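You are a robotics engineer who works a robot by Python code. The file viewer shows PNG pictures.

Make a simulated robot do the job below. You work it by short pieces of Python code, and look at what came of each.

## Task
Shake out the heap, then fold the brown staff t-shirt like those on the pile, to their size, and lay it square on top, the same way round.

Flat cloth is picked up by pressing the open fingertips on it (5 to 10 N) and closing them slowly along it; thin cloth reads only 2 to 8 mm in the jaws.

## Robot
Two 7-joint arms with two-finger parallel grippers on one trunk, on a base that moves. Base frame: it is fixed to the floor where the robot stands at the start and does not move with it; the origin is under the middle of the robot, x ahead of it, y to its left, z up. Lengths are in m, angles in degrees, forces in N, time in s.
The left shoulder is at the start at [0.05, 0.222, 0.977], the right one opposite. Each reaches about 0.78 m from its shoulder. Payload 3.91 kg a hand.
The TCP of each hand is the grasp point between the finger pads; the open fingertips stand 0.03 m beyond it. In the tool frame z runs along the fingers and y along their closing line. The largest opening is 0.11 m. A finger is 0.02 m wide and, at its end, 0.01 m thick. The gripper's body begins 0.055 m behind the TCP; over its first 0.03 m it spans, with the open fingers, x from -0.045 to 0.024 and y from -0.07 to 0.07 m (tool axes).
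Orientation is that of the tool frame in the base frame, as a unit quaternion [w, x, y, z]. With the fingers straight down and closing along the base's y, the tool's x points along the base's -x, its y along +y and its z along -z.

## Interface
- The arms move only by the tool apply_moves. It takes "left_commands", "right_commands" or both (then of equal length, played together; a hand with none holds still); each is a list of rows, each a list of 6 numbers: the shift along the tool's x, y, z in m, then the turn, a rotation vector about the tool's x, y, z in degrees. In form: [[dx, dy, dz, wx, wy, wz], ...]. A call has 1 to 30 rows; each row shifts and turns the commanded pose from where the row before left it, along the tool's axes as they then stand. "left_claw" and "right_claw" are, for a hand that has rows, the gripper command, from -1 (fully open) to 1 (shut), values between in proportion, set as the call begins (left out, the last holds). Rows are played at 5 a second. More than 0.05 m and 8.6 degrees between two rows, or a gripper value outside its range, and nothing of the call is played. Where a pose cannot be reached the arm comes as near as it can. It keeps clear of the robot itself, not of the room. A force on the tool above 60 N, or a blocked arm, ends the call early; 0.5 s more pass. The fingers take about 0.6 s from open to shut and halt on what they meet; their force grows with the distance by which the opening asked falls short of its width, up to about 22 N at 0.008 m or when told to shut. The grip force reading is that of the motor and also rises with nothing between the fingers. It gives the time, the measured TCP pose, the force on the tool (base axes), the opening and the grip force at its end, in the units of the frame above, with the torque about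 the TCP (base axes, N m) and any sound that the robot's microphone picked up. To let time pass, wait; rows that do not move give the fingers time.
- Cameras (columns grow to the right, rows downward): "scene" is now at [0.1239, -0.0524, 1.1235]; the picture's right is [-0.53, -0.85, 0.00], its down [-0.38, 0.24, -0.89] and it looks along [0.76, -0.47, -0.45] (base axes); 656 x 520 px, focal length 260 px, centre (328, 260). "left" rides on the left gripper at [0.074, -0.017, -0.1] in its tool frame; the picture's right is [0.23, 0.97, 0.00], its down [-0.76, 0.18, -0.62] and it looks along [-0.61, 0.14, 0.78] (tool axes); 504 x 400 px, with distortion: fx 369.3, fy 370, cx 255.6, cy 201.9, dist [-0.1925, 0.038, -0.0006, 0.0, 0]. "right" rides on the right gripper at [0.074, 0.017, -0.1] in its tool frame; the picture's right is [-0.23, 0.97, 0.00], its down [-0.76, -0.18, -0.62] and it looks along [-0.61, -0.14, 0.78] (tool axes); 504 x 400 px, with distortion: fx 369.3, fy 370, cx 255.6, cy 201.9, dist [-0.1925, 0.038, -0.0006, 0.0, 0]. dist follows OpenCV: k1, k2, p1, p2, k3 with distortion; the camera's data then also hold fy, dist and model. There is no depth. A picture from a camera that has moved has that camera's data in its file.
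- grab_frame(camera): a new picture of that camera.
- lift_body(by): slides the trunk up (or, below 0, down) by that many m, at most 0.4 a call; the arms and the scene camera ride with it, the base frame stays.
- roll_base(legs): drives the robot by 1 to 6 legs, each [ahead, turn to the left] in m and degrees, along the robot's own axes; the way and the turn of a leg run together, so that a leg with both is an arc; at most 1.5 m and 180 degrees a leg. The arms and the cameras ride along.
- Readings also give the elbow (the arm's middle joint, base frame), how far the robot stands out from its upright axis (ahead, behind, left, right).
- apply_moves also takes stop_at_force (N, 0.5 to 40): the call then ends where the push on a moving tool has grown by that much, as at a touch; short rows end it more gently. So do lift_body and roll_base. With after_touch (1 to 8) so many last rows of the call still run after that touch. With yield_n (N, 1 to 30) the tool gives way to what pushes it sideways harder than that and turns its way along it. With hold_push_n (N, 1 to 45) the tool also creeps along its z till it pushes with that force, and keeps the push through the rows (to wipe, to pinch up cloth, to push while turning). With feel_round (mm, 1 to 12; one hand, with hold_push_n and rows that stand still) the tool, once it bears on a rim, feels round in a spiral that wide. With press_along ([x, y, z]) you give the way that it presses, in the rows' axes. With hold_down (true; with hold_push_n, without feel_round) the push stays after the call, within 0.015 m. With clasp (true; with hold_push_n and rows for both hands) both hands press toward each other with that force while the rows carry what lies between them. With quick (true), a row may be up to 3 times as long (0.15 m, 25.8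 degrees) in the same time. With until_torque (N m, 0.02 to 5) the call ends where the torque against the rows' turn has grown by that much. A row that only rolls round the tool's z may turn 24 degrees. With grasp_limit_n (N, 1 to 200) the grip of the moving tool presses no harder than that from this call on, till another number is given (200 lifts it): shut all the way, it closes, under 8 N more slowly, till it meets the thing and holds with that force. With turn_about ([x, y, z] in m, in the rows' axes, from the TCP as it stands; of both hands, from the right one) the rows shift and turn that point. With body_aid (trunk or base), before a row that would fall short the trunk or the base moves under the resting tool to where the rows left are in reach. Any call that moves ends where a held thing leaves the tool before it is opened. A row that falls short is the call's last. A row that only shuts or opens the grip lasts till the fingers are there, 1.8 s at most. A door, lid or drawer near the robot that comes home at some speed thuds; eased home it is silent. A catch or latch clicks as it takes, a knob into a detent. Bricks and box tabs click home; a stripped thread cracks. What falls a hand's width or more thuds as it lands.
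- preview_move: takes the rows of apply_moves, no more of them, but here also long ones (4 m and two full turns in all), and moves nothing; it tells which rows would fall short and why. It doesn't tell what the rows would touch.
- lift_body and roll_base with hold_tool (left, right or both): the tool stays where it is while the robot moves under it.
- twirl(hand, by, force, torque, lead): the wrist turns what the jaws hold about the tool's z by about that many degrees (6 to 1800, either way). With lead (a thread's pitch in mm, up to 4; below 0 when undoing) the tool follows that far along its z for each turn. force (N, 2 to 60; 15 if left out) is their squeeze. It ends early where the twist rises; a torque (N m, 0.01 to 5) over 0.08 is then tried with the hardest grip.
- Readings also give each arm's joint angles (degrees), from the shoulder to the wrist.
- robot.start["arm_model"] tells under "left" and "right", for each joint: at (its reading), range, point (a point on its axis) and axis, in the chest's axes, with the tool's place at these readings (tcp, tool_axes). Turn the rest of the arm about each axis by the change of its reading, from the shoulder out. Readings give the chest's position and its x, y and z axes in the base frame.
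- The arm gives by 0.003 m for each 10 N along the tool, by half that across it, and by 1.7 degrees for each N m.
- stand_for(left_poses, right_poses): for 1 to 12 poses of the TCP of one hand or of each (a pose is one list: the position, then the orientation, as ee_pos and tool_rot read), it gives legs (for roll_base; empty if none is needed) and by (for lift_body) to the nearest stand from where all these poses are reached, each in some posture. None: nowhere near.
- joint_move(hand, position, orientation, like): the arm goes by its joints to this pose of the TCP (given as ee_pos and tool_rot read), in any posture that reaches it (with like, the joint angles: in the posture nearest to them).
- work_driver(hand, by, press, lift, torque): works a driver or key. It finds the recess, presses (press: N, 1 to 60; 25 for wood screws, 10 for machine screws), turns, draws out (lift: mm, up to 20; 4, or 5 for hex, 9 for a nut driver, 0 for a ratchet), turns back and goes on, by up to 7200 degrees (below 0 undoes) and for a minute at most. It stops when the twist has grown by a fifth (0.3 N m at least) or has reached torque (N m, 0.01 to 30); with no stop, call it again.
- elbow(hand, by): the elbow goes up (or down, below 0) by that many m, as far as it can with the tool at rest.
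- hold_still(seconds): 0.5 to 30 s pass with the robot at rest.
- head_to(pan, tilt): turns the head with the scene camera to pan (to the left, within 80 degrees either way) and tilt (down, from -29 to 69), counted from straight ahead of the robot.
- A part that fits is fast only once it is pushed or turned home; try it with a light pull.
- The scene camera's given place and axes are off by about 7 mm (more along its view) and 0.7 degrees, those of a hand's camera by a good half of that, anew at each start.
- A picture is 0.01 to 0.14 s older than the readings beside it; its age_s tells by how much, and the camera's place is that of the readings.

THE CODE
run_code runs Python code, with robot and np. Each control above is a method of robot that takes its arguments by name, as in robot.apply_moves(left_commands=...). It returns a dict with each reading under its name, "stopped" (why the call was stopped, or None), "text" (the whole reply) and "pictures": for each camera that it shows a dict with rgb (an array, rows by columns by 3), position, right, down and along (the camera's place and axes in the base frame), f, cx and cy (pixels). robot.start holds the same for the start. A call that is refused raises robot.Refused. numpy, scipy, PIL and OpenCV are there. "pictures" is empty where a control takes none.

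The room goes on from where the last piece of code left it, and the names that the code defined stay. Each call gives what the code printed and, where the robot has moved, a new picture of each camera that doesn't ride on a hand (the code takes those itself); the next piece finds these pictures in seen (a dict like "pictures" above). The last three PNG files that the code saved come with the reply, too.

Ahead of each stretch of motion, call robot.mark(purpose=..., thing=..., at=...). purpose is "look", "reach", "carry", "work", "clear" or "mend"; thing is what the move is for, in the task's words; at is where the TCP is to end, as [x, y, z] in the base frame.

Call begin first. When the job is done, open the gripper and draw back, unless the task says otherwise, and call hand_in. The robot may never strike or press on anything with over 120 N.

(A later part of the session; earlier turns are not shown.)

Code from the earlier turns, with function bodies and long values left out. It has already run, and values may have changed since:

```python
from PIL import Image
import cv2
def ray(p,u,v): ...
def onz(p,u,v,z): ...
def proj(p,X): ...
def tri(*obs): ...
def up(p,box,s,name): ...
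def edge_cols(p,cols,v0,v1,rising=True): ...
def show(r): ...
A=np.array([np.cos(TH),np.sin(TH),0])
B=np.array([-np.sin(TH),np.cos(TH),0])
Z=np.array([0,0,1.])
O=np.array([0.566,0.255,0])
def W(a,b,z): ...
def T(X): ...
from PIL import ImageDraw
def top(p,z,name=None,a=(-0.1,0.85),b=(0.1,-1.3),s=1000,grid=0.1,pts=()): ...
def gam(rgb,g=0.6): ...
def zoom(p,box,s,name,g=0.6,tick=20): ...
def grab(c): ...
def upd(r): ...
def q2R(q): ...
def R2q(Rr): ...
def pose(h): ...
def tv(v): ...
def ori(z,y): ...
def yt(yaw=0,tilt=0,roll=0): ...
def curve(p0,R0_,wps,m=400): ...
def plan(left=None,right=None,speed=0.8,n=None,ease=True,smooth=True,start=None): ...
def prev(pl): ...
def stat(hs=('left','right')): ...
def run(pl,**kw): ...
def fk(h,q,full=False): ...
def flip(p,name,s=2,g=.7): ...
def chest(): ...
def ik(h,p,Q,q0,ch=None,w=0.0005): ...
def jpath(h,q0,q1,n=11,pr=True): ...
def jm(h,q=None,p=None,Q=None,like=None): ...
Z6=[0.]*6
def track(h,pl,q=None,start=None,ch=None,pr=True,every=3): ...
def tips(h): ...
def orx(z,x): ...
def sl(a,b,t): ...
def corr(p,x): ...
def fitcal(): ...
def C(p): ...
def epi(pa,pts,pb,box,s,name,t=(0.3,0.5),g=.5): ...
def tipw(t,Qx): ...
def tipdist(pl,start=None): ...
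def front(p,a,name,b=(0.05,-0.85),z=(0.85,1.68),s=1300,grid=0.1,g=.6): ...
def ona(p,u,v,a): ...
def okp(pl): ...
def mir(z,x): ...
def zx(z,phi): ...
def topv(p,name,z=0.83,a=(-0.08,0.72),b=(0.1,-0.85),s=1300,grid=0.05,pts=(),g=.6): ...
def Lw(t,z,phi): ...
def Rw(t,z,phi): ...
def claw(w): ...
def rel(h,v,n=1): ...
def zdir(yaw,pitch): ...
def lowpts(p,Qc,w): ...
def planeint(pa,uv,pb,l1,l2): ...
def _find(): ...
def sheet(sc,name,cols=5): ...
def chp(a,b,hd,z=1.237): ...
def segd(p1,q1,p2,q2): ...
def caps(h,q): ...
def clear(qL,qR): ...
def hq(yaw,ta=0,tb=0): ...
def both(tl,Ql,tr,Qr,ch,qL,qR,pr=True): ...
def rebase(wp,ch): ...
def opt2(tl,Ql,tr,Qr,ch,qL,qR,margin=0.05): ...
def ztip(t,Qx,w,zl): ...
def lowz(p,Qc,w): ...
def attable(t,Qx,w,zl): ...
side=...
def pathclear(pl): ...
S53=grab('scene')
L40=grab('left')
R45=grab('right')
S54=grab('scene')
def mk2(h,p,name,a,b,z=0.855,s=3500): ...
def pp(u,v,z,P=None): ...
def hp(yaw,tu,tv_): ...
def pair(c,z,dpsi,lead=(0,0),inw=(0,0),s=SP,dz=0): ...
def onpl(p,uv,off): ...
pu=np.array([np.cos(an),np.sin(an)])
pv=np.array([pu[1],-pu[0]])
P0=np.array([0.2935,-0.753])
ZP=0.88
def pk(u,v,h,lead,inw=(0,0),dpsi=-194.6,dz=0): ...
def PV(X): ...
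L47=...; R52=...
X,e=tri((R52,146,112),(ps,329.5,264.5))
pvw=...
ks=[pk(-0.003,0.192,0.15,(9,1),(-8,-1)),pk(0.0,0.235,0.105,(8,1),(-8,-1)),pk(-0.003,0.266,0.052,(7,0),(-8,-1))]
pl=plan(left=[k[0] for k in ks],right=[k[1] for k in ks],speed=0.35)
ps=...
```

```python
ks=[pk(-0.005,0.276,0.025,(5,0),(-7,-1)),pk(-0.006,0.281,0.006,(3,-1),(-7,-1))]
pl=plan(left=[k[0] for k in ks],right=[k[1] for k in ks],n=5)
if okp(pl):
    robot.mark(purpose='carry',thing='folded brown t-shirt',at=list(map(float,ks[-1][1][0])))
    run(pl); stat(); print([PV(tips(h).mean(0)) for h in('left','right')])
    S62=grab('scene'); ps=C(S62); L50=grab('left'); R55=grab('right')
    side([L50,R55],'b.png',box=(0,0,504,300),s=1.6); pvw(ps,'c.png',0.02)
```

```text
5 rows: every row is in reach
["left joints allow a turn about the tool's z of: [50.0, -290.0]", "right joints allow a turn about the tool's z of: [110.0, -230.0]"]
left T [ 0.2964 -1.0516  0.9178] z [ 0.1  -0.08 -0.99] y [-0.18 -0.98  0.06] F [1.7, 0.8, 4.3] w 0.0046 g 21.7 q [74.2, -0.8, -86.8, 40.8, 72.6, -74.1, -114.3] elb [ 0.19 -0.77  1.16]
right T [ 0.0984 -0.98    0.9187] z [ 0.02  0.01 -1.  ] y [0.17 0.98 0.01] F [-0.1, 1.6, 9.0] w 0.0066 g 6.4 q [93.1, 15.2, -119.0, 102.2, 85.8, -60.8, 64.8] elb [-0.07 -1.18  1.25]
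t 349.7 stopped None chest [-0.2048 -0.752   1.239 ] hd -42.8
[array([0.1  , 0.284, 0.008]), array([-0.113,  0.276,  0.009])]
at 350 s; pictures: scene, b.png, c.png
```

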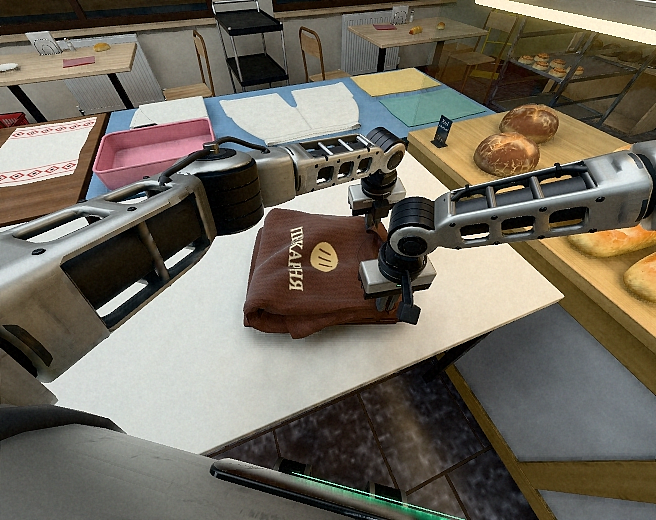

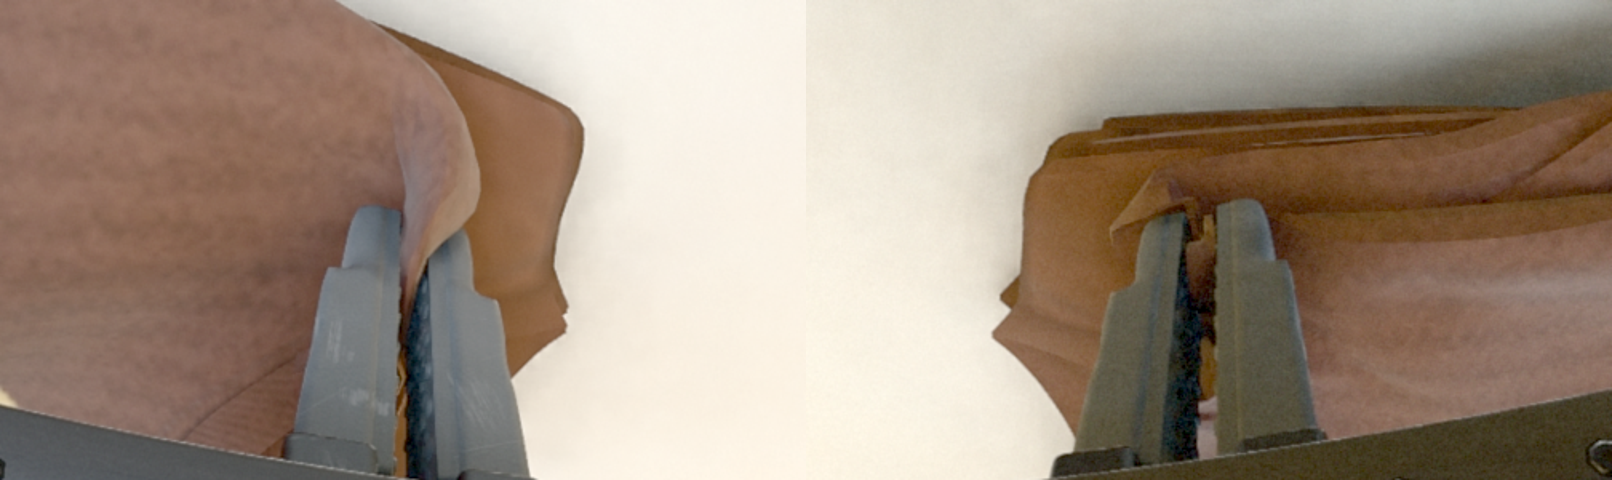

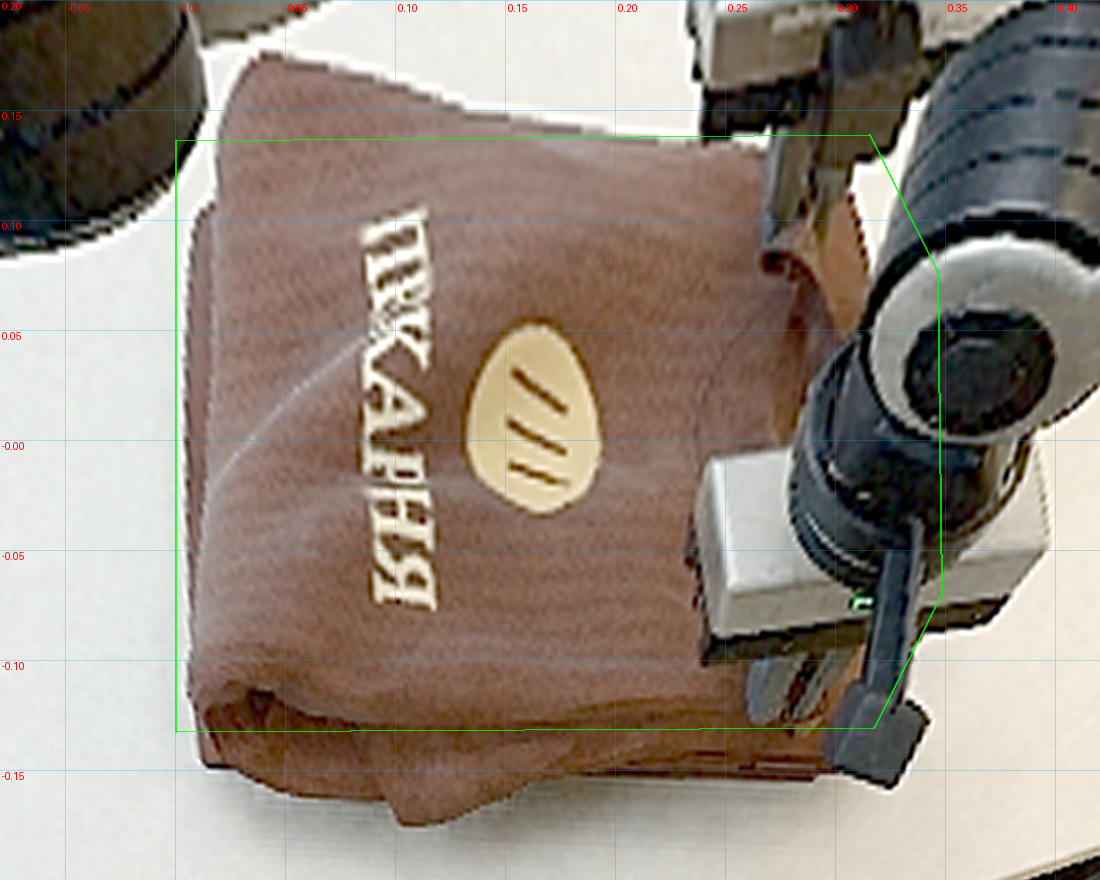

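```python
robot.mark(purpose='clear',thing='folded brown t-shirt',at=list(map(float,pk(-0.006,0.31,0.12,(3,-1))[1][0])))
run({'left_commands':rel('left',(0.002*pv[0],0.002*pv[1],0.005)),'right_commands':rel('right',(0.003*pv[0],0.003*pv[1],0.006))})
d=(0.012*pv[0],0.012*pv[1],0.002)
run({'left_commands':rel('left',d)+[Z6],'right_commands':rel('right',d)+[Z6]},left_claw=claw(0.034),right_claw=claw(0.036)); stat()
L51=grab('left'); R56=grab('right')
ks=[pk(-0.006,0.304,0.04,(3,-1),(-7,-1)),pk(-0.006,0.30,0.125,(3,0),(-9,-1))]
pl=plan(left=[k[0] for k in ks],right=[k[1] for k in ks],speed=0.5)
if okp(pl):
    run(pl); stat()
    S63=grab('scene'); ps=C(S63); L52=grab('left'); R57=grab('right')
    side([L51,R56,L52,R57],'b.png',box=(0,0,504,300),s=1.6); pvw(ps,'c.png',0.02)
```

```text
["left joints allow a turn about the tool's z of: [50.0, -290.0]", "right joints allow a turn about the tool's z of: [110.0, -230.0]"]
["left joints allow a turn about the tool's z of: [50.0, -290.0]", "right joints allow a turn about the tool's z of: [110.0, -230.0]"]
left T [ 0.2921 -1.0656  0.9228] z [ 0.1  -0.09 -0.99] y [-0.18 -0.98  0.07] F [1.4, -0.4, 0.8] w 0.0336 g 0.1 q [74.8, -4.6, -86.1, 35.5, 72.9, -74.4, -116.0] elb [ 0.17 -0.78  1.16]
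right T [ 0.0926 -0.9955  0.9231] z [ 0.02  0.01 -1.  ] y [0.17 0.98 0.01] F [-0.4, 0.0, -0.8] w 0.0364 g 0.0 q [94.0, 18.2, -119.2, 103.9, 86.0, -61.1, 63.2] elb [-0.08 -1.19  1.25]
t 352.4 stopped None chest [-0.2039 -0.7521  1.2388] hd -42.8
7 rows: every row is in reach
["left joints allow a turn about the tool's z of: [60.0, -290.0]", "right joints allow a turn about the tool's z of: [130.0, -230.0]"]
left T [ 0.2902 -1.0692  1.0351] z [ 0.13 -0.11 -0.99] y [-0.18 -0.98  0.08] F [0.9, -1.4, -0.4] w 0.0336 g 0.0 q [85.5, 0.4, -84.0, 48.5, 76.2, -84.2, -109.4] elb [ 0.2  -0.77  1.22]
right T [ 0.0931 -0.9999  1.0346] z [ 0.02 -0.   -1.  ] y [ 0.17  0.98 -0.  ] F [-0.1, 0.5, -1.7] w 0.0364 g 0.1 q [106.5, 22.3, -111.1, 108.9, 99.2, -70.9, 59.7] elb [-0.11 -1.19  1.31]
t 354.6 stopped None chest [-0.2041 -0.7525  1.2387] hd -42.9
at 355 s; pictures: scene, b.png, c.png
```

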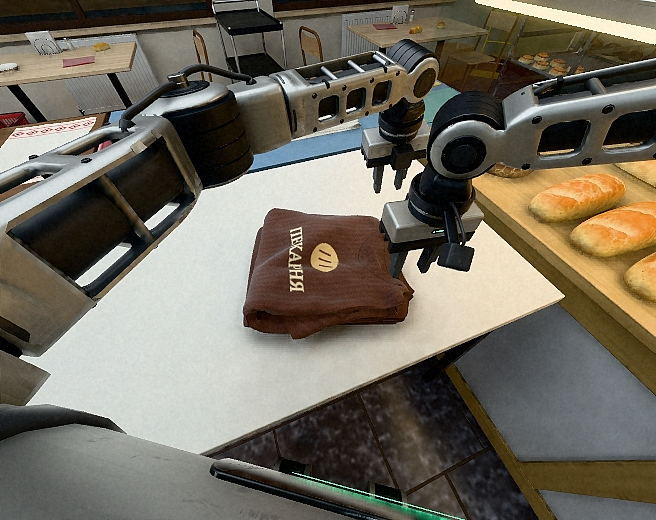

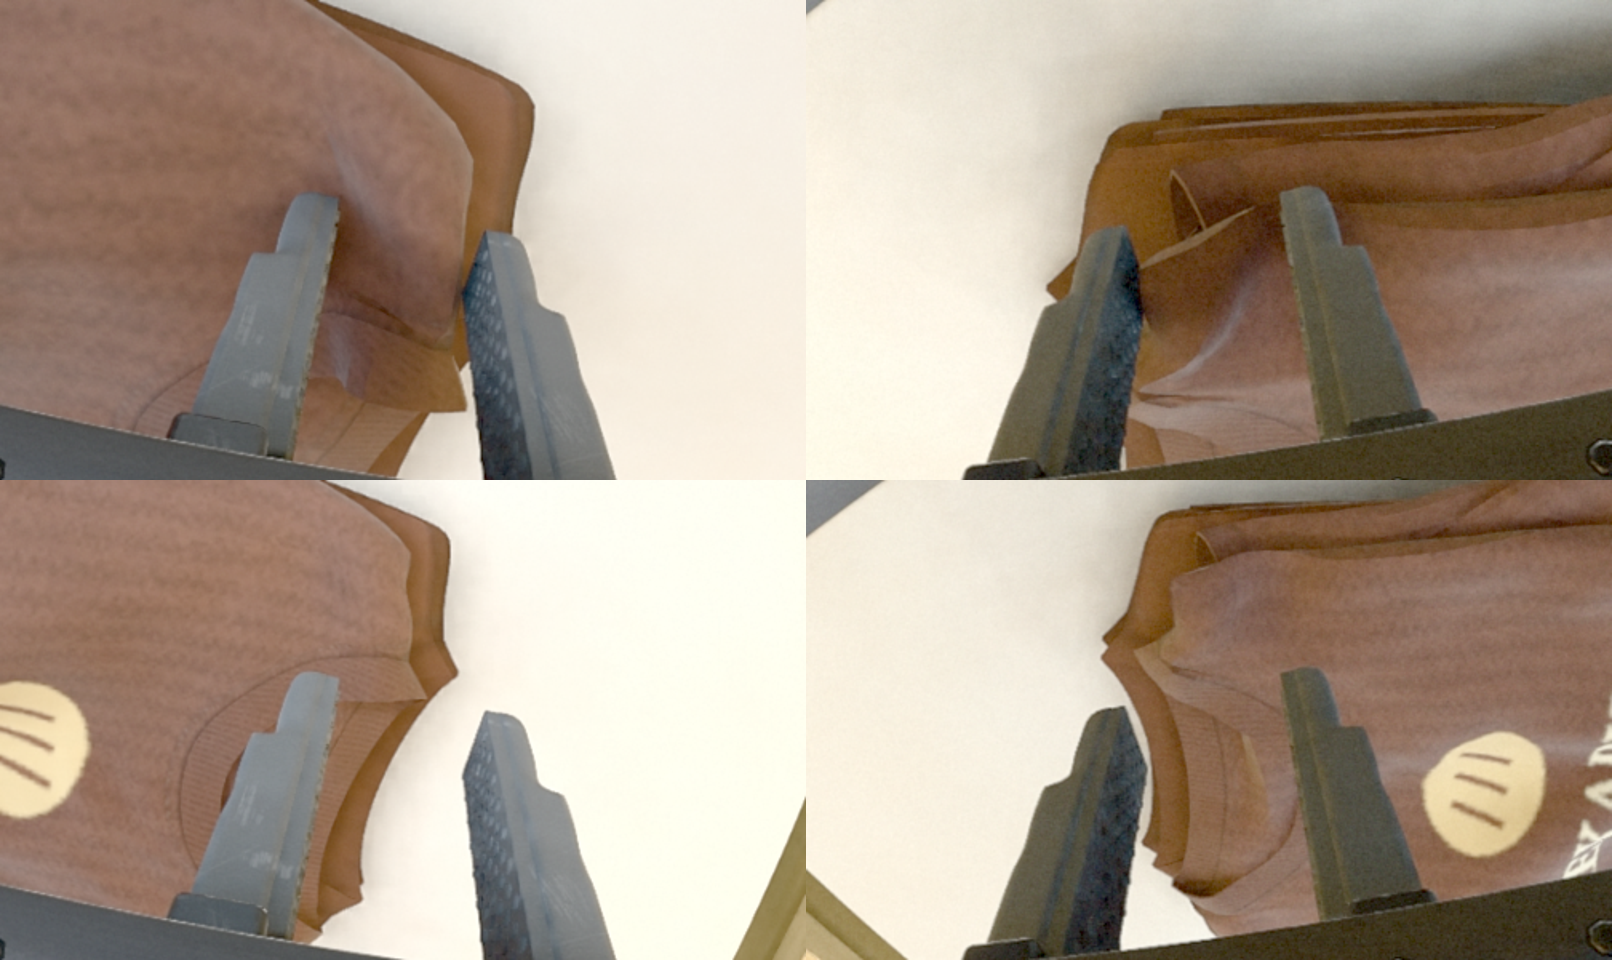

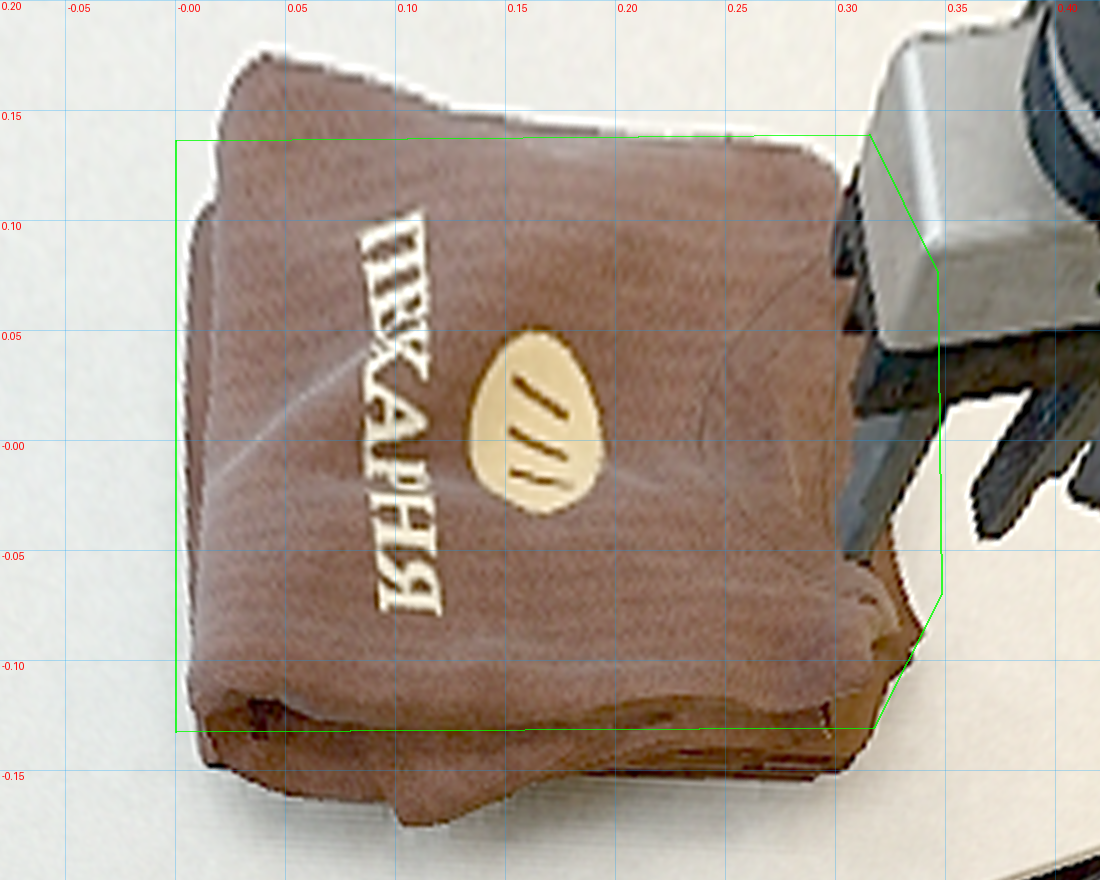

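```python
zoom(ps,(230,195,425,350),6,'a.png',g=0.45,tick=10); zoom(R57,(150,0,504,300),3.2,'b.png',g=0.5); zoom(L52,(0,0,320,300),3.2,'c.png',g=0.55)
```

```text
at 355 s; pictures: a.png, b.png, c.png
```

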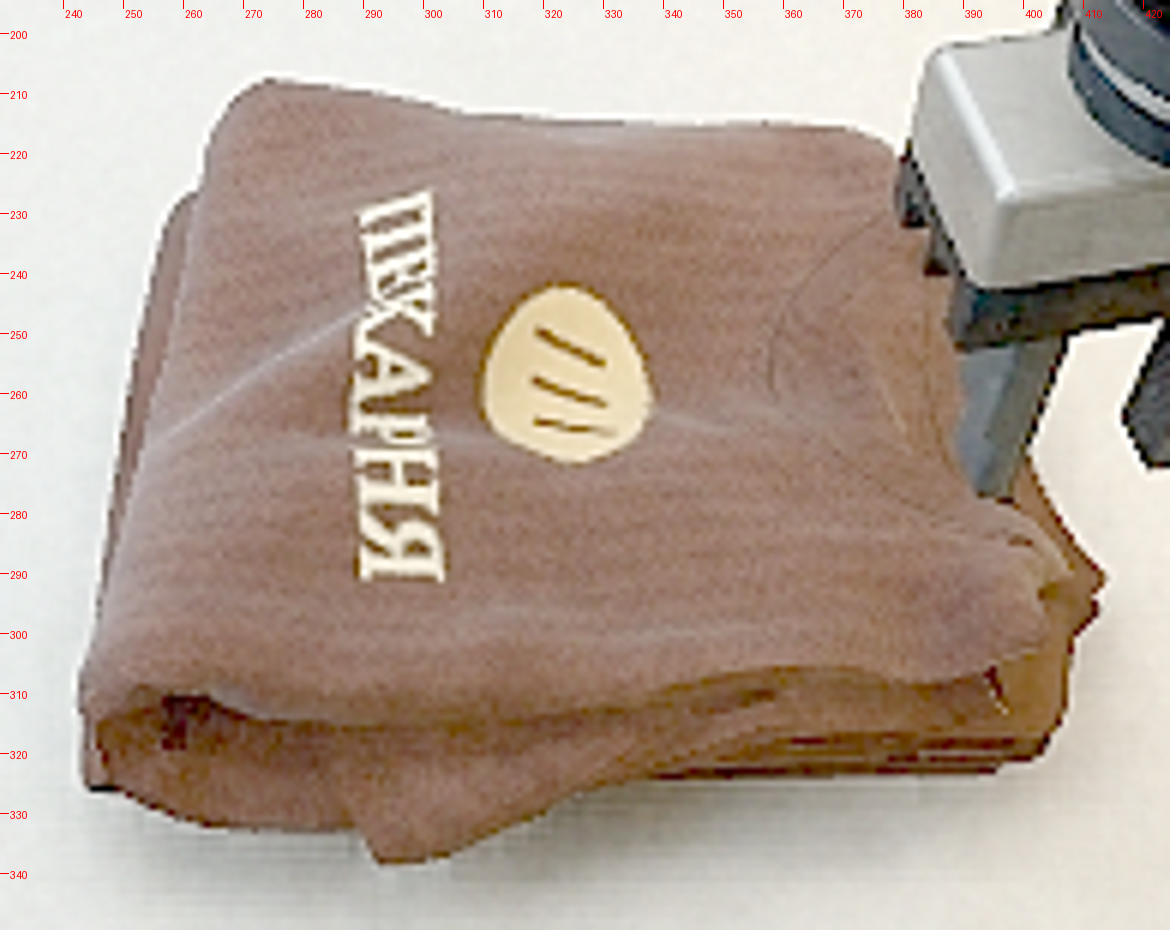

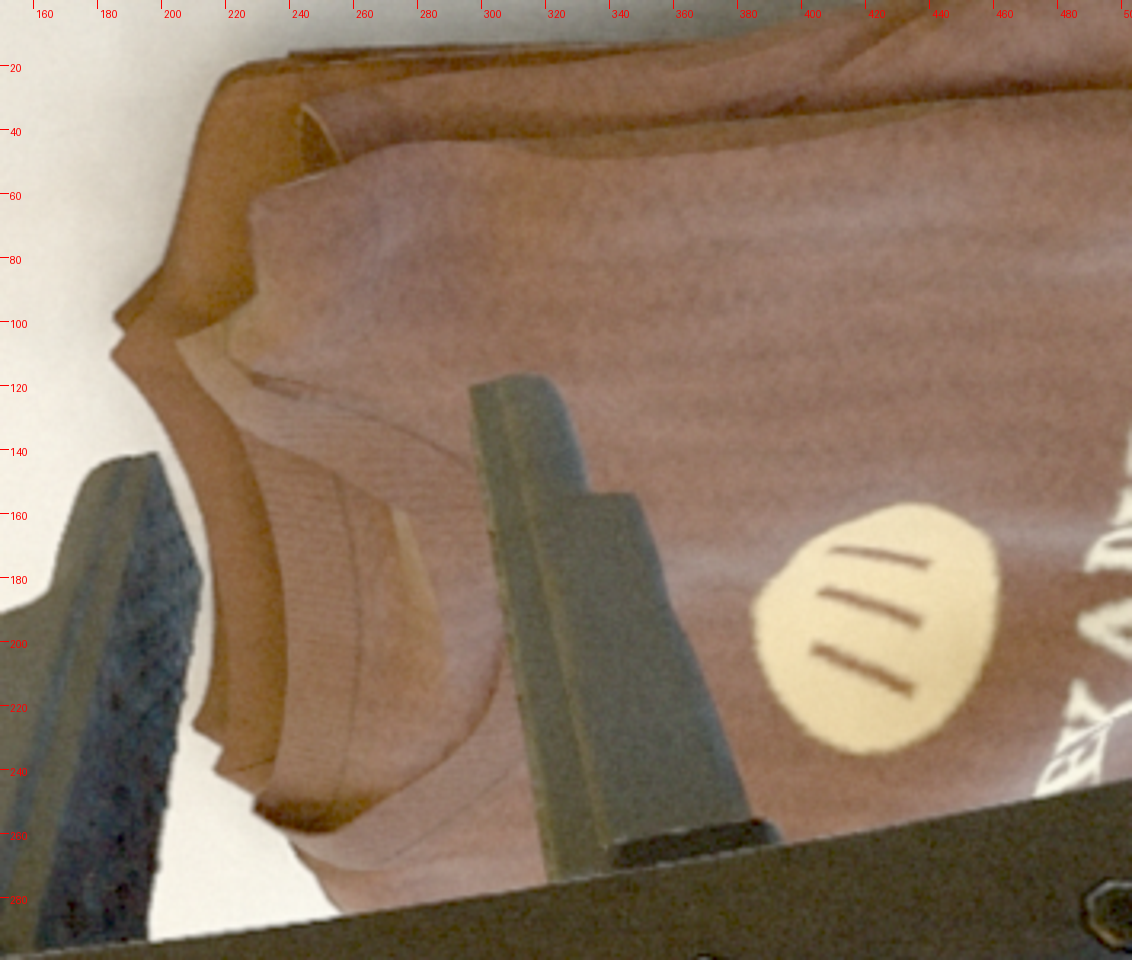

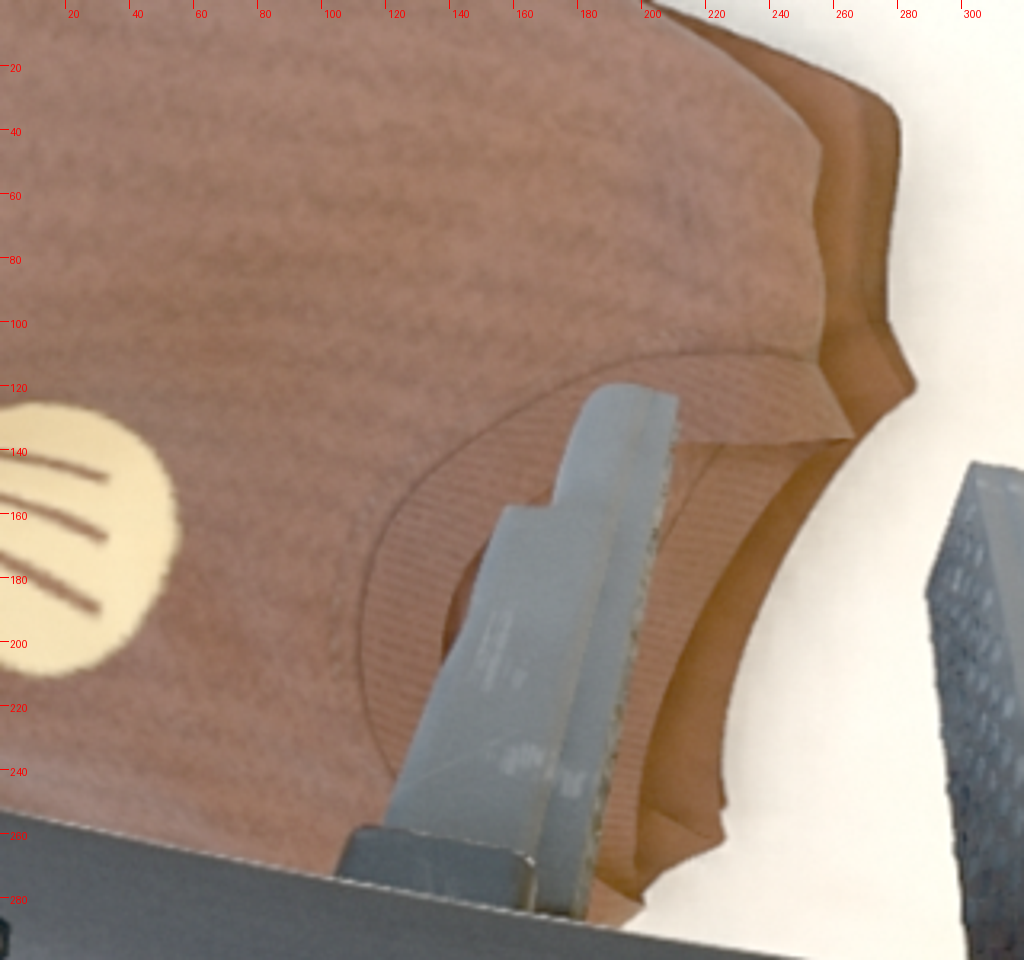

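```python
for nm,obs in (('logo mid stripe collar end',((R57,406,185),(L52,33,168))),('same+scene',((R57,406,185),(L52,33,168),(ps,330.5,262))),('N near',((R57,205,106),(L52,201,282))),('N far',((R57,229,253),(L52,266,137))),
  ('hem corner near',((R57,245,33),(ps,396.5,313))),('near shoulder',((R57,227,64),(ps,403,301))),('K tip',((R57,487,213),(ps,301,249))),
  ('Ya bottom',((ps,289.5,291),(C(S62),289.5,291)))):
    X,e=tri(*obs); print(nm,PV(X),np.round(e,4))
for nm,uv in (('cuff tip',(293,338)),('cuff l',(289,332)),('cuff r',(325,327)),('bottom half near',(270,332)),('fold near',(242.5,308)),('top near edge',(290,315)),('far fold corner',(272,208)),('far mid',(330,215)),('far shoulder',(372,217))):
    print(nm,[PV(onz(ps,*uv,ZP+h-0.008))[:2].tolist() for h in(0.005,0.02,0.035,0.05)])
```

```text
logo mid stripe collar end [-0.001  0.178  0.018] [0.0013 0.0013]
same+scene [-0.002  0.178  0.016] [0.0023 0.0014 0.0021]
N near [-0.08   0.333  0.01 ] [0.0017 0.0017]
N far [0.071 0.336 0.013] [0.0004 0.0004]
hem corner near [-0.126  0.301  0.003] [0.0003 0.0003]
near shoulder [-0.112  0.313  0.023] [0.0011 0.0011]
K tip [0.01  0.116 0.047] [0.0005 0.0005]
Ya bottom [ 0.05   0.06  -0.187] [0.0002 0.0002]
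cuff tip [[-0.165, 0.101], [-0.171, 0.103], [-0.177, 0.104], [-0.183, 0.106]]
cuff l [[-0.153, 0.093], [-0.159, 0.095], [-0.166, 0.097], [-0.172, 0.099]]
cuff r [[-0.146, 0.161], [-0.153, 0.161], [-0.159, 0.161], [-0.166, 0.161]]
bottom half near [[-0.152, 0.057], [-0.158, 0.06], [-0.164, 0.063], [-0.171, 0.067]]
fold near [[-0.099, -0.003], [-0.107, 0.002], [-0.115, 0.007], [-0.123, 0.012]]
top near edge [[-0.118, 0.093], [-0.126, 0.095], [-0.133, 0.097], [-0.14, 0.099]]
far fold corner [[0.202, 0.028], [0.184, 0.032], [0.166, 0.036], [0.149, 0.041]]
far mid [[0.166, 0.184], [0.15, 0.184], [0.133, 0.183], [0.117, 0.182]]
far shoulder [[0.153, 0.294], [0.137, 0.29], [0.121, 0.286], [0.105, 0.281]]
at 355 s; pictures: none, as the robot has not moved
```

```python
def tp(u,v,h,Qx): x=P0+u*pu+v*pv; return tipw((x[0],x[1],ZP+h),Qx)
def hp(yaw,tu=0,tv_=0): t=tu*pu+tv_*pv; return hq(yaw,t[0],t[1])
lw=[tp(0.10,0.19,0.14,hp(-190,7,4)),tp(0.095,0.075,0.135,hp(-192,5,3))]
rw=[tp(-0.125,0.22,0.135,hp(-12,0,-3)),tp(-0.13,0.135,0.13,hp(-15,0,-8))]
pl=plan(left=lw,right=rw,speed=0.7)
print(pathclear(pl))
if okp(pl):
    robot.mark(purpose='reach',thing='folded end of the brown t-shirt',at=list(map(float,lw[-1][0])))
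    run(pl); stat()
    S64=grab('scene'); ps=C(S64); L53=grab('left'); R58=grab('right')
    zoom(L53,(0,0,504,320),2.3,'a.png',g=0.55); zoom(R58,(0,0,504,320),2.3,'b.png',g=0.5); pvw(ps,'c.png',0.01)
```

```text
(0, 0.06, 'Lfore-Rwrist', 0.149, 0.0) [  86.    3.  -84.   52.   76.  -85. -109.] [ 107.   21. -111.  109.  100.  -71.   61.]
(3, 0.09, 'Lfore-Rwrist', 0.122, 0.0) [  85.   21.  -82.   71.   79.  -88. -108.] [ 106.   13. -107.  106.  102.  -70.   68.]
(6, 0.113, 'Lwrist-Rwrist', 0.108, 0.0) [  84.   37.  -81.   83.   81.  -89. -113.] [ 104.    4. -105.  101.  103.  -68.   75.]
(8, 0.119, 'Lwrist-Rbody', 0.107, 0.0) [  83.   42.  -81.   85.   82.  -89. -117.] [ 103.   -0. -104.   99.  103.  -66.   77.]
(0.06, 0.107, 0.0)
9 rows: every row is in reach
["left joints allow a turn about the tool's z of: [50.0, -290.0]", "right joints allow a turn about the tool's z of: [120.0, -250.0]"]
left T [ 0.3575 -0.8517  1.0442] z [ 0.06 -0.07 -1.  ] y [-0.21 -0.98  0.06] F [0.1, -1.3, 0.1] w 0.0336 g 0.1 q [83.1, 41.8, -80.7, 85.2, 82.0, -89.3, -116.6] elb [ 0.25 -0.56  1.21]
right T [ 0.127  -0.8443  1.0398] z [ 0.04  0.13 -0.99] y [0.25 0.96 0.14] F [-0.6, -0.4, -0.3] w 0.0364 g 0.0 q [102.9, -0.1, -103.9, 98.2, 102.7, -67.0, 76.9] elb [-0.03 -1.11  1.3 ]
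t 357.0 stopped None chest [-0.2041 -0.7525  1.2386] hd -42.9
at 357 s; pictures: scene, a.png, b.png, c.png
```

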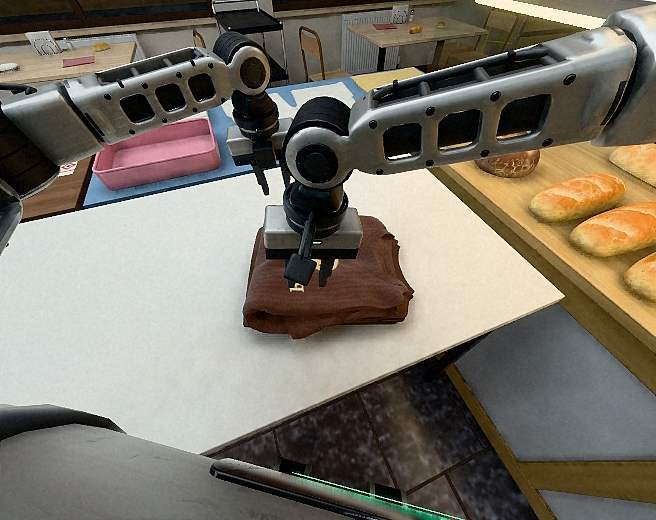

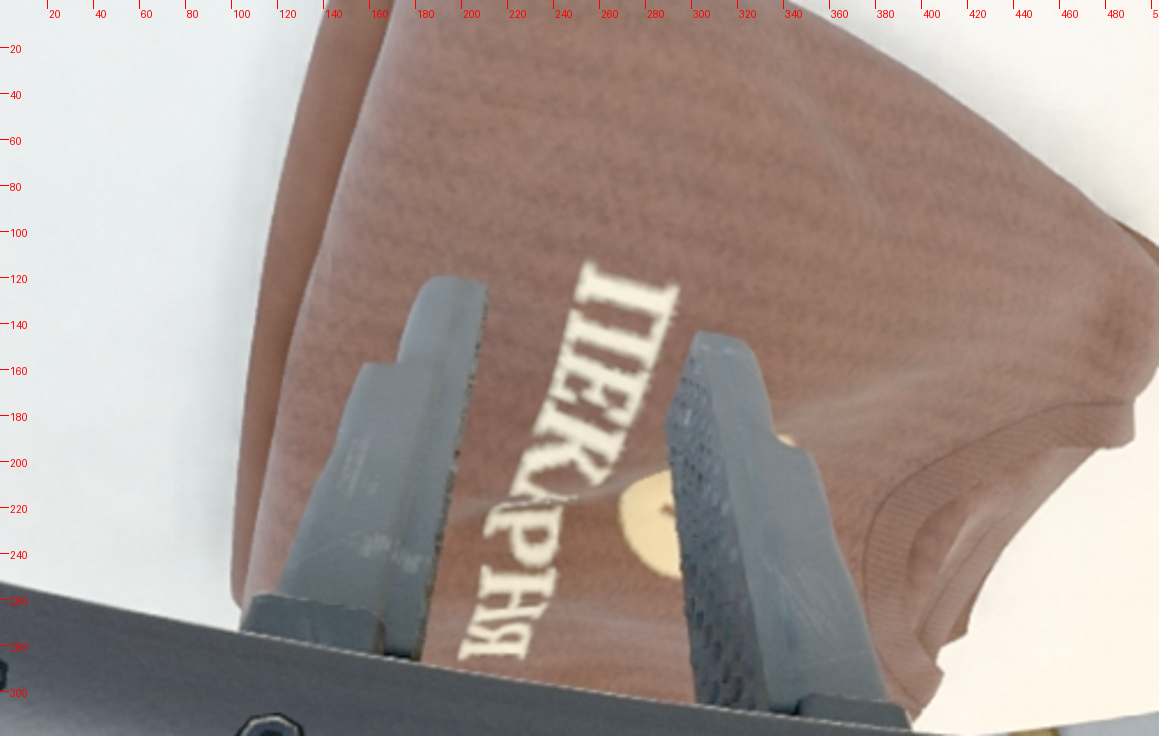

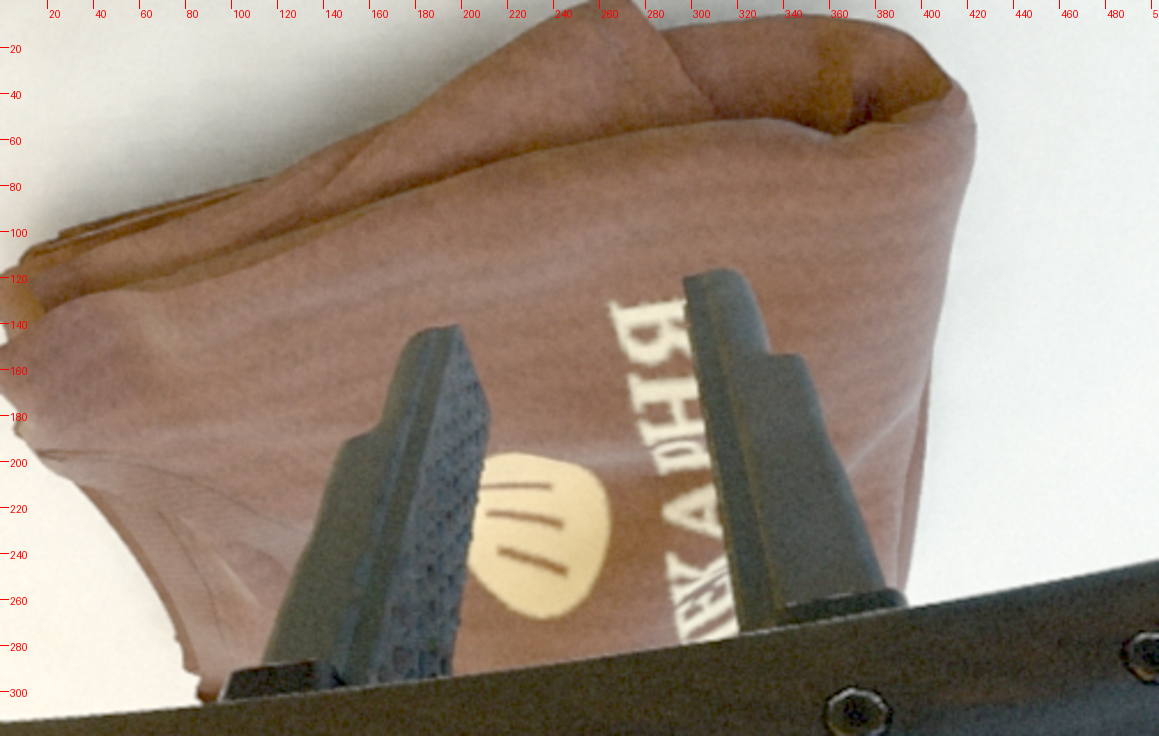

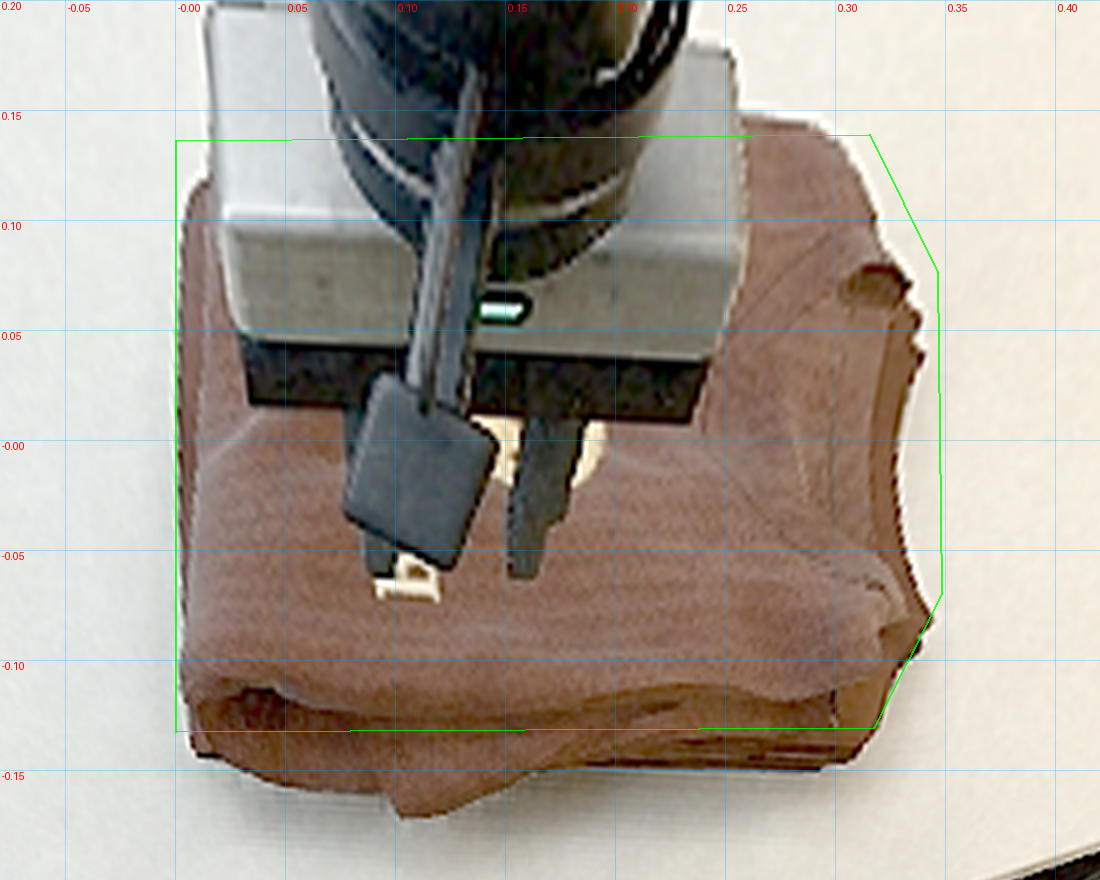

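```python
p63=C(S63)
for nm,obs in (('P collar side',((L53,295,125),(p63,301,226.5))),('P fold side',((L53,254,114),(p63,289.5,229.5))),('Ya collar',((L53,228,285),(p63,303.5,291.5),(R58,264,131))),('Ya fold',((L53,199,285),(p63,289.5,291))),
  ('K tip',((L53,262,208),(R58,288,243))),('loop inner',((R58,412,40),(p63,246,316))),('notch',((R58,365,58),(p63,263,310))),('cuff/bottom',((R58,287,13),(p63,289,332))),('cuff under top',((R58,310,50),(p63,283,317))),('sleeve start',((R58,143,79),(R57,407,22)))):
    X,e=tri(*obs); print(nm,PV(X),np.round(e,4))
for nm,uv in (('bottom edge',(350,6)),('b2',(395,15)),('b3',(300,10)),('cuff edge',(255,0)),('ce2',(200,38)),('ce3',(165,55)),('top edge',(320,52)),('te2',(230,66)),('te3',(120,105)),('fold',(423,55))):
    print(nm,[PV(onz(R58,*uv,ZP+h))[:2].tolist() for h in(0.0,0.01,0.02,0.035)])
for nm,uv in (('far edge',(340,0)),('fe2',(420,50)),('fe3',(480,92)),('fold far',(170,0)),('fold mid',(130,150)),('pile',(140,0))):
    print(nm,[PV(onz(L53,*uv,ZP+h))[:2].tolist() for h in(-0.005,0.015,0.03,0.045)])
```

```text
P collar side [0.077 0.114 0.046] [0.0001 0.0001]
P fold side [0.074 0.087 0.04 ] [0.0001 0.0001]
Ya collar [-0.088  0.121  0.036] [0.002  0.0011 0.0017]
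Ya fold [-0.09   0.094  0.041] [0.0016 0.0016]
K tip [0.01  0.118 0.047] [0.0018 0.0018]
loop inner [-0.133  0.017  0.034] [0.0024 0.0024]
notch [-0.122  0.047  0.029] [0. 0.]
cuff/bottom [-0.154  0.091 -0.001] [0.0016 0.0016]
cuff under top [-0.129  0.081  0.013] [0.0012 0.0012]
sleeve start [-0.132  0.195  0.01 ] [0.0012 0.0012]
bottom edge [[-0.151, 0.045], [-0.153, 0.048], [-0.155, 0.052], [-0.158, 0.057]]
b2 [[-0.14, 0.011], [-0.143, 0.015], [-0.145, 0.02], [-0.149, 0.028]]
b3 [[-0.154, 0.081], [-0.156, 0.083], [-0.158, 0.085], [-0.161, 0.088]]
cuff edge [[-0.166, 0.11], [-0.167, 0.111], [-0.169, 0.112], [-0.171, 0.114]]
ce2 [[-0.149, 0.151], [-0.151, 0.151], [-0.153, 0.15], [-0.156, 0.149]]
ce3 [[-0.143, 0.177], [-0.145, 0.176], [-0.148, 0.174], [-0.151, 0.172]]
top edge [[-0.122, 0.069], [-0.125, 0.072], [-0.128, 0.075], [-0.133, 0.079]]
te2 [[-0.125, 0.135], [-0.128, 0.135], [-0.131, 0.135], [-0.135, 0.136]]
te3 [[-0.116, 0.22], [-0.119, 0.217], [-0.123, 0.214], [-0.128, 0.209]]
fold [[-0.107, -0.014], [-0.11, -0.008], [-0.114, -0.002], [-0.12, 0.007]]
far edge [[0.16, 0.125], [0.159, 0.119], [0.159, 0.114], [0.159, 0.11]]
fe2 [[0.151, 0.2], [0.151, 0.188], [0.151, 0.18], [0.152, 0.171]]
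fe3 [[0.143, 0.272], [0.143, 0.255], [0.144, 0.243], [0.145, 0.23]]
fold far [[0.121, 0.013], [0.124, 0.015], [0.125, 0.017], [0.127, 0.019]]
fold mid [[-0.0, 0.008], [0.011, 0.011], [0.019, 0.013], [0.028, 0.015]]
pile [[0.116, -0.007], [0.118, -0.003], [0.121, -0.0], [0.123, 0.002]]
at 357 s; pictures: none, as the robot has not moved
```

```python
p53=C(S53); p54=C(S54)
zoom(S53,(300,220,410,320),9,'a.png',tick=10)
for nm,obs in (('Ya collar',((L40,141,97),(R45,200,151))),('Ya fold',((L40,112,96),(R45,184,130))),('P collar',((R45,428,103),(p53,344.5,305))),('P fold',((R45,421,64),(p53,357,308)))):
    X,e=tri(*obs); print(nm,T(X).round(3),np.round(e,4))
```

```text
Ya collar [ 0.241 -0.335  0.866] [0.0006 0.0006]
Ya fold [ 0.238 -0.359  0.872] [0.0013 0.0013]
P collar [ 0.068 -0.322  0.873] [0.0019 0.0019]
P fold [ 0.067 -0.348  0.867] [0.0012 0.0012]
at 357 s; pictures: a.png
```

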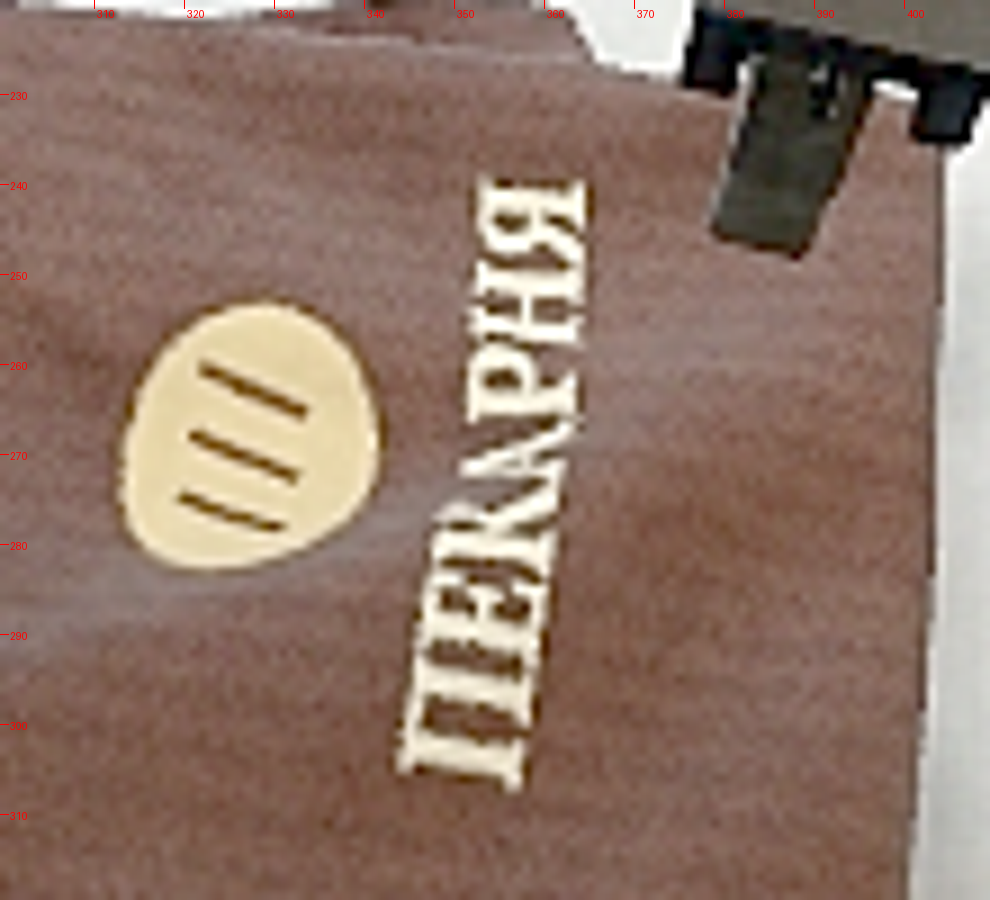

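```python
QLq=hp(-198.3,12,0); QRq=hp(-18.3,24,0)
lw=[tp(0.17,0.095,0.10,hp(-196,10,1)),tp(0.19,0.10,0.045,QLq),tp(0.189,0.10,0.01,QLq)]
rw=[tp(-0.175,0.10,0.085,hp(-17,14,-3)),tp(-0.197,0.088,0.03,QRq),tp(-0.192,0.088,-0.008,QRq)]
pl=plan(left=lw,right=rw,speed=0.6)
print(pathclear(pl))
lw2=[tp(0.165,0.10,0.01,QLq),tp(0.152,0.10,0.01,QLq)]; rw2=[tp(-0.150,0.088,-0.006,QRq),tp(-0.129,0.088,0.011,QRq)]
pl2=plan(left=lw2,right=rw2,speed=0.2,start={'left':lw[-1],'right':rw[-1]},smooth=False)
okp({k:pl[k]+pl2[k] for k in pl})
print(lowpts(*rw[-1],0.05))
```

```text
(0, 0.127, 'Lfore-Rwrist', 0.099, 0.0) [  83.   40.  -81.   82.   81.  -89. -118.] [ 104.   -1. -104.  100.  101.  -66.   80.]
(3, 0.078, 'Lup-Rwrist', 0.045, 0.0) [  82.   30.  -83.   64.   76.  -82. -129.] [ 106.  -13. -110.  108.   83.  -63.  107.]
(6, 0.071, 'Lup-Rwrist', 0.014, 0.0) [  77.   24.  -86.   52.   73.  -73. -135.] [  88.  -21. -116.  107.   58.  -79.  123.]
(8, 0.086, 'Lup-Rwrist', 0.018, 0.0) [  74.   23.  -86.   50.   72.  -70. -136.] [  83.  -21. -119.  104.   54.  -78.  122.]
(0.062, 0.014, 0.0)
18 rows: right hand would fall short: row 7 (row 7: the arm would meet the robot's body; short by 0.004 m and 0.0 degrees; another posture of the arm reaches the last pose; with body_aid the robot looks for a place from which the rows are in reach)
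[array([ 0.067, -0.797,  0.868]), array([ 0.008, -0.825,  0.94 ]), array([-0.057, -0.772,  0.932])]
at 357 s; pictures: scene
```

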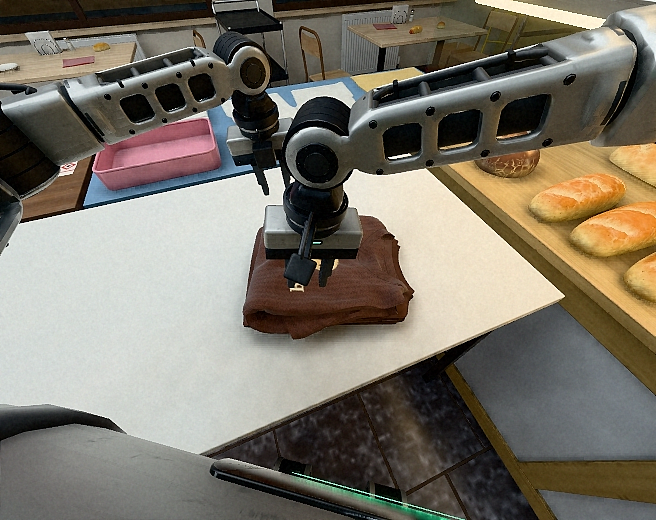

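```python
QRq=hp(-18.3,12,-2)
lw=[tp(0.17,0.095,0.10,hp(-196,10,1)),tp(0.19,0.10,0.045,QLq),tp(0.189,0.10,0.01,QLq)]
rw=[tp(-0.175,0.105,0.085,hp(-17,6,-5)),tp(-0.193,0.09,0.03,QRq),tp(-0.191,0.09,-0.008,QRq)]
pl=plan(left=lw,right=rw,speed=0.6)
print(pathclear(pl))
lw2=[tp(0.167,0.10,0.01,QLq),tp(0.152,0.10,0.01,QLq)]; rw2=[tp(-0.151,0.09,-0.006,QRq),tp(-0.132,0.09,0.01,QRq)]
pl2=plan(left=lw2,right=rw2,speed=0.2,start={'left':lw[-1],'right':rw[-1]},smooth=False)
if okp({k:pl[k]+pl2[k] for k in pl}):
    robot.mark(purpose='reach',thing='sides of the folded brown t-shirt',at=list(map(float,rw[-1][0])))
    run(pl,left_claw=claw(0.066),right_claw=claw(0.048)); stat()
    print([PV(t) for h in('left','right') for t in tips(h)])
    L54=grab('left'); R59=grab('right'); side([L54,R59],'a.png',box=(0,0,504,300),s=1.6)
```

```text
(0, 0.126, 'Lfore-Rwrist', 0.101, 0.0) [  83.   40.  -81.   82.   81.  -89. -118.] [ 103.   -1. -104.   99.  102.  -66.   79.]
(3, 0.094, 'Lup-Rwrist', 0.057, 0.0) [  82.   30.  -83.   64.   76.  -82. -129.] [ 103.   -9. -109.  105.   91.  -62.   97.]
(6, 0.07, 'Lup-Rwrist', 0.034, 0.0) [  77.   24.  -86.   52.   73.  -73. -135.] [  98.  -20. -118.  104.   77.  -60.  114.]
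(8, 0.08, 'Lup-Rwrist', 0.036, 0.0) [  74.   23.  -86.   50.   72.  -70. -136.] [  93.  -21. -122.  101.   73.  -60.  114.]
(0.067, 0.034, 0.0)
18 rows: every row is in reach
["left joints allow a turn about the tool's z of: [30.0, -320.0]", "right joints allow a turn about the tool's z of: [100.0, -280.0]"]
left T [ 0.4356 -0.9051  0.9195] z [ 0.19 -0.06 -0.98] y [-0.31 -0.95 -0.  ] F [0.9, -0.6, 1.1] w 0.0656 g 0.0 q [74.4, 22.4, -86.6, 48.7, 72.5, -69.9, -136.4] elb [ 0.24 -0.66  1.16]
right T [ 0.0779 -0.7769  0.9018] z [ 0.21 -0.03 -0.98] y [0.31 0.95 0.03] F [-1.6, -0.2, 0.9] w 0.0484 g 0.1 q [85.6, -16.8, -117.1, 100.4, 67.4, -67.5, 111.4] elb [ 0.01 -1.03  1.21]
t 359.5 stopped None chest [-0.2041 -0.7525  1.2402] hd -42.9
[array([0.189, 0.138, 0.01 ]), array([0.189, 0.062, 0.01 ]), array([-0.191,  0.06 , -0.007]), array([-0.191,  0.119, -0.009])]
at 360 s; pictures: scene, a.png
```

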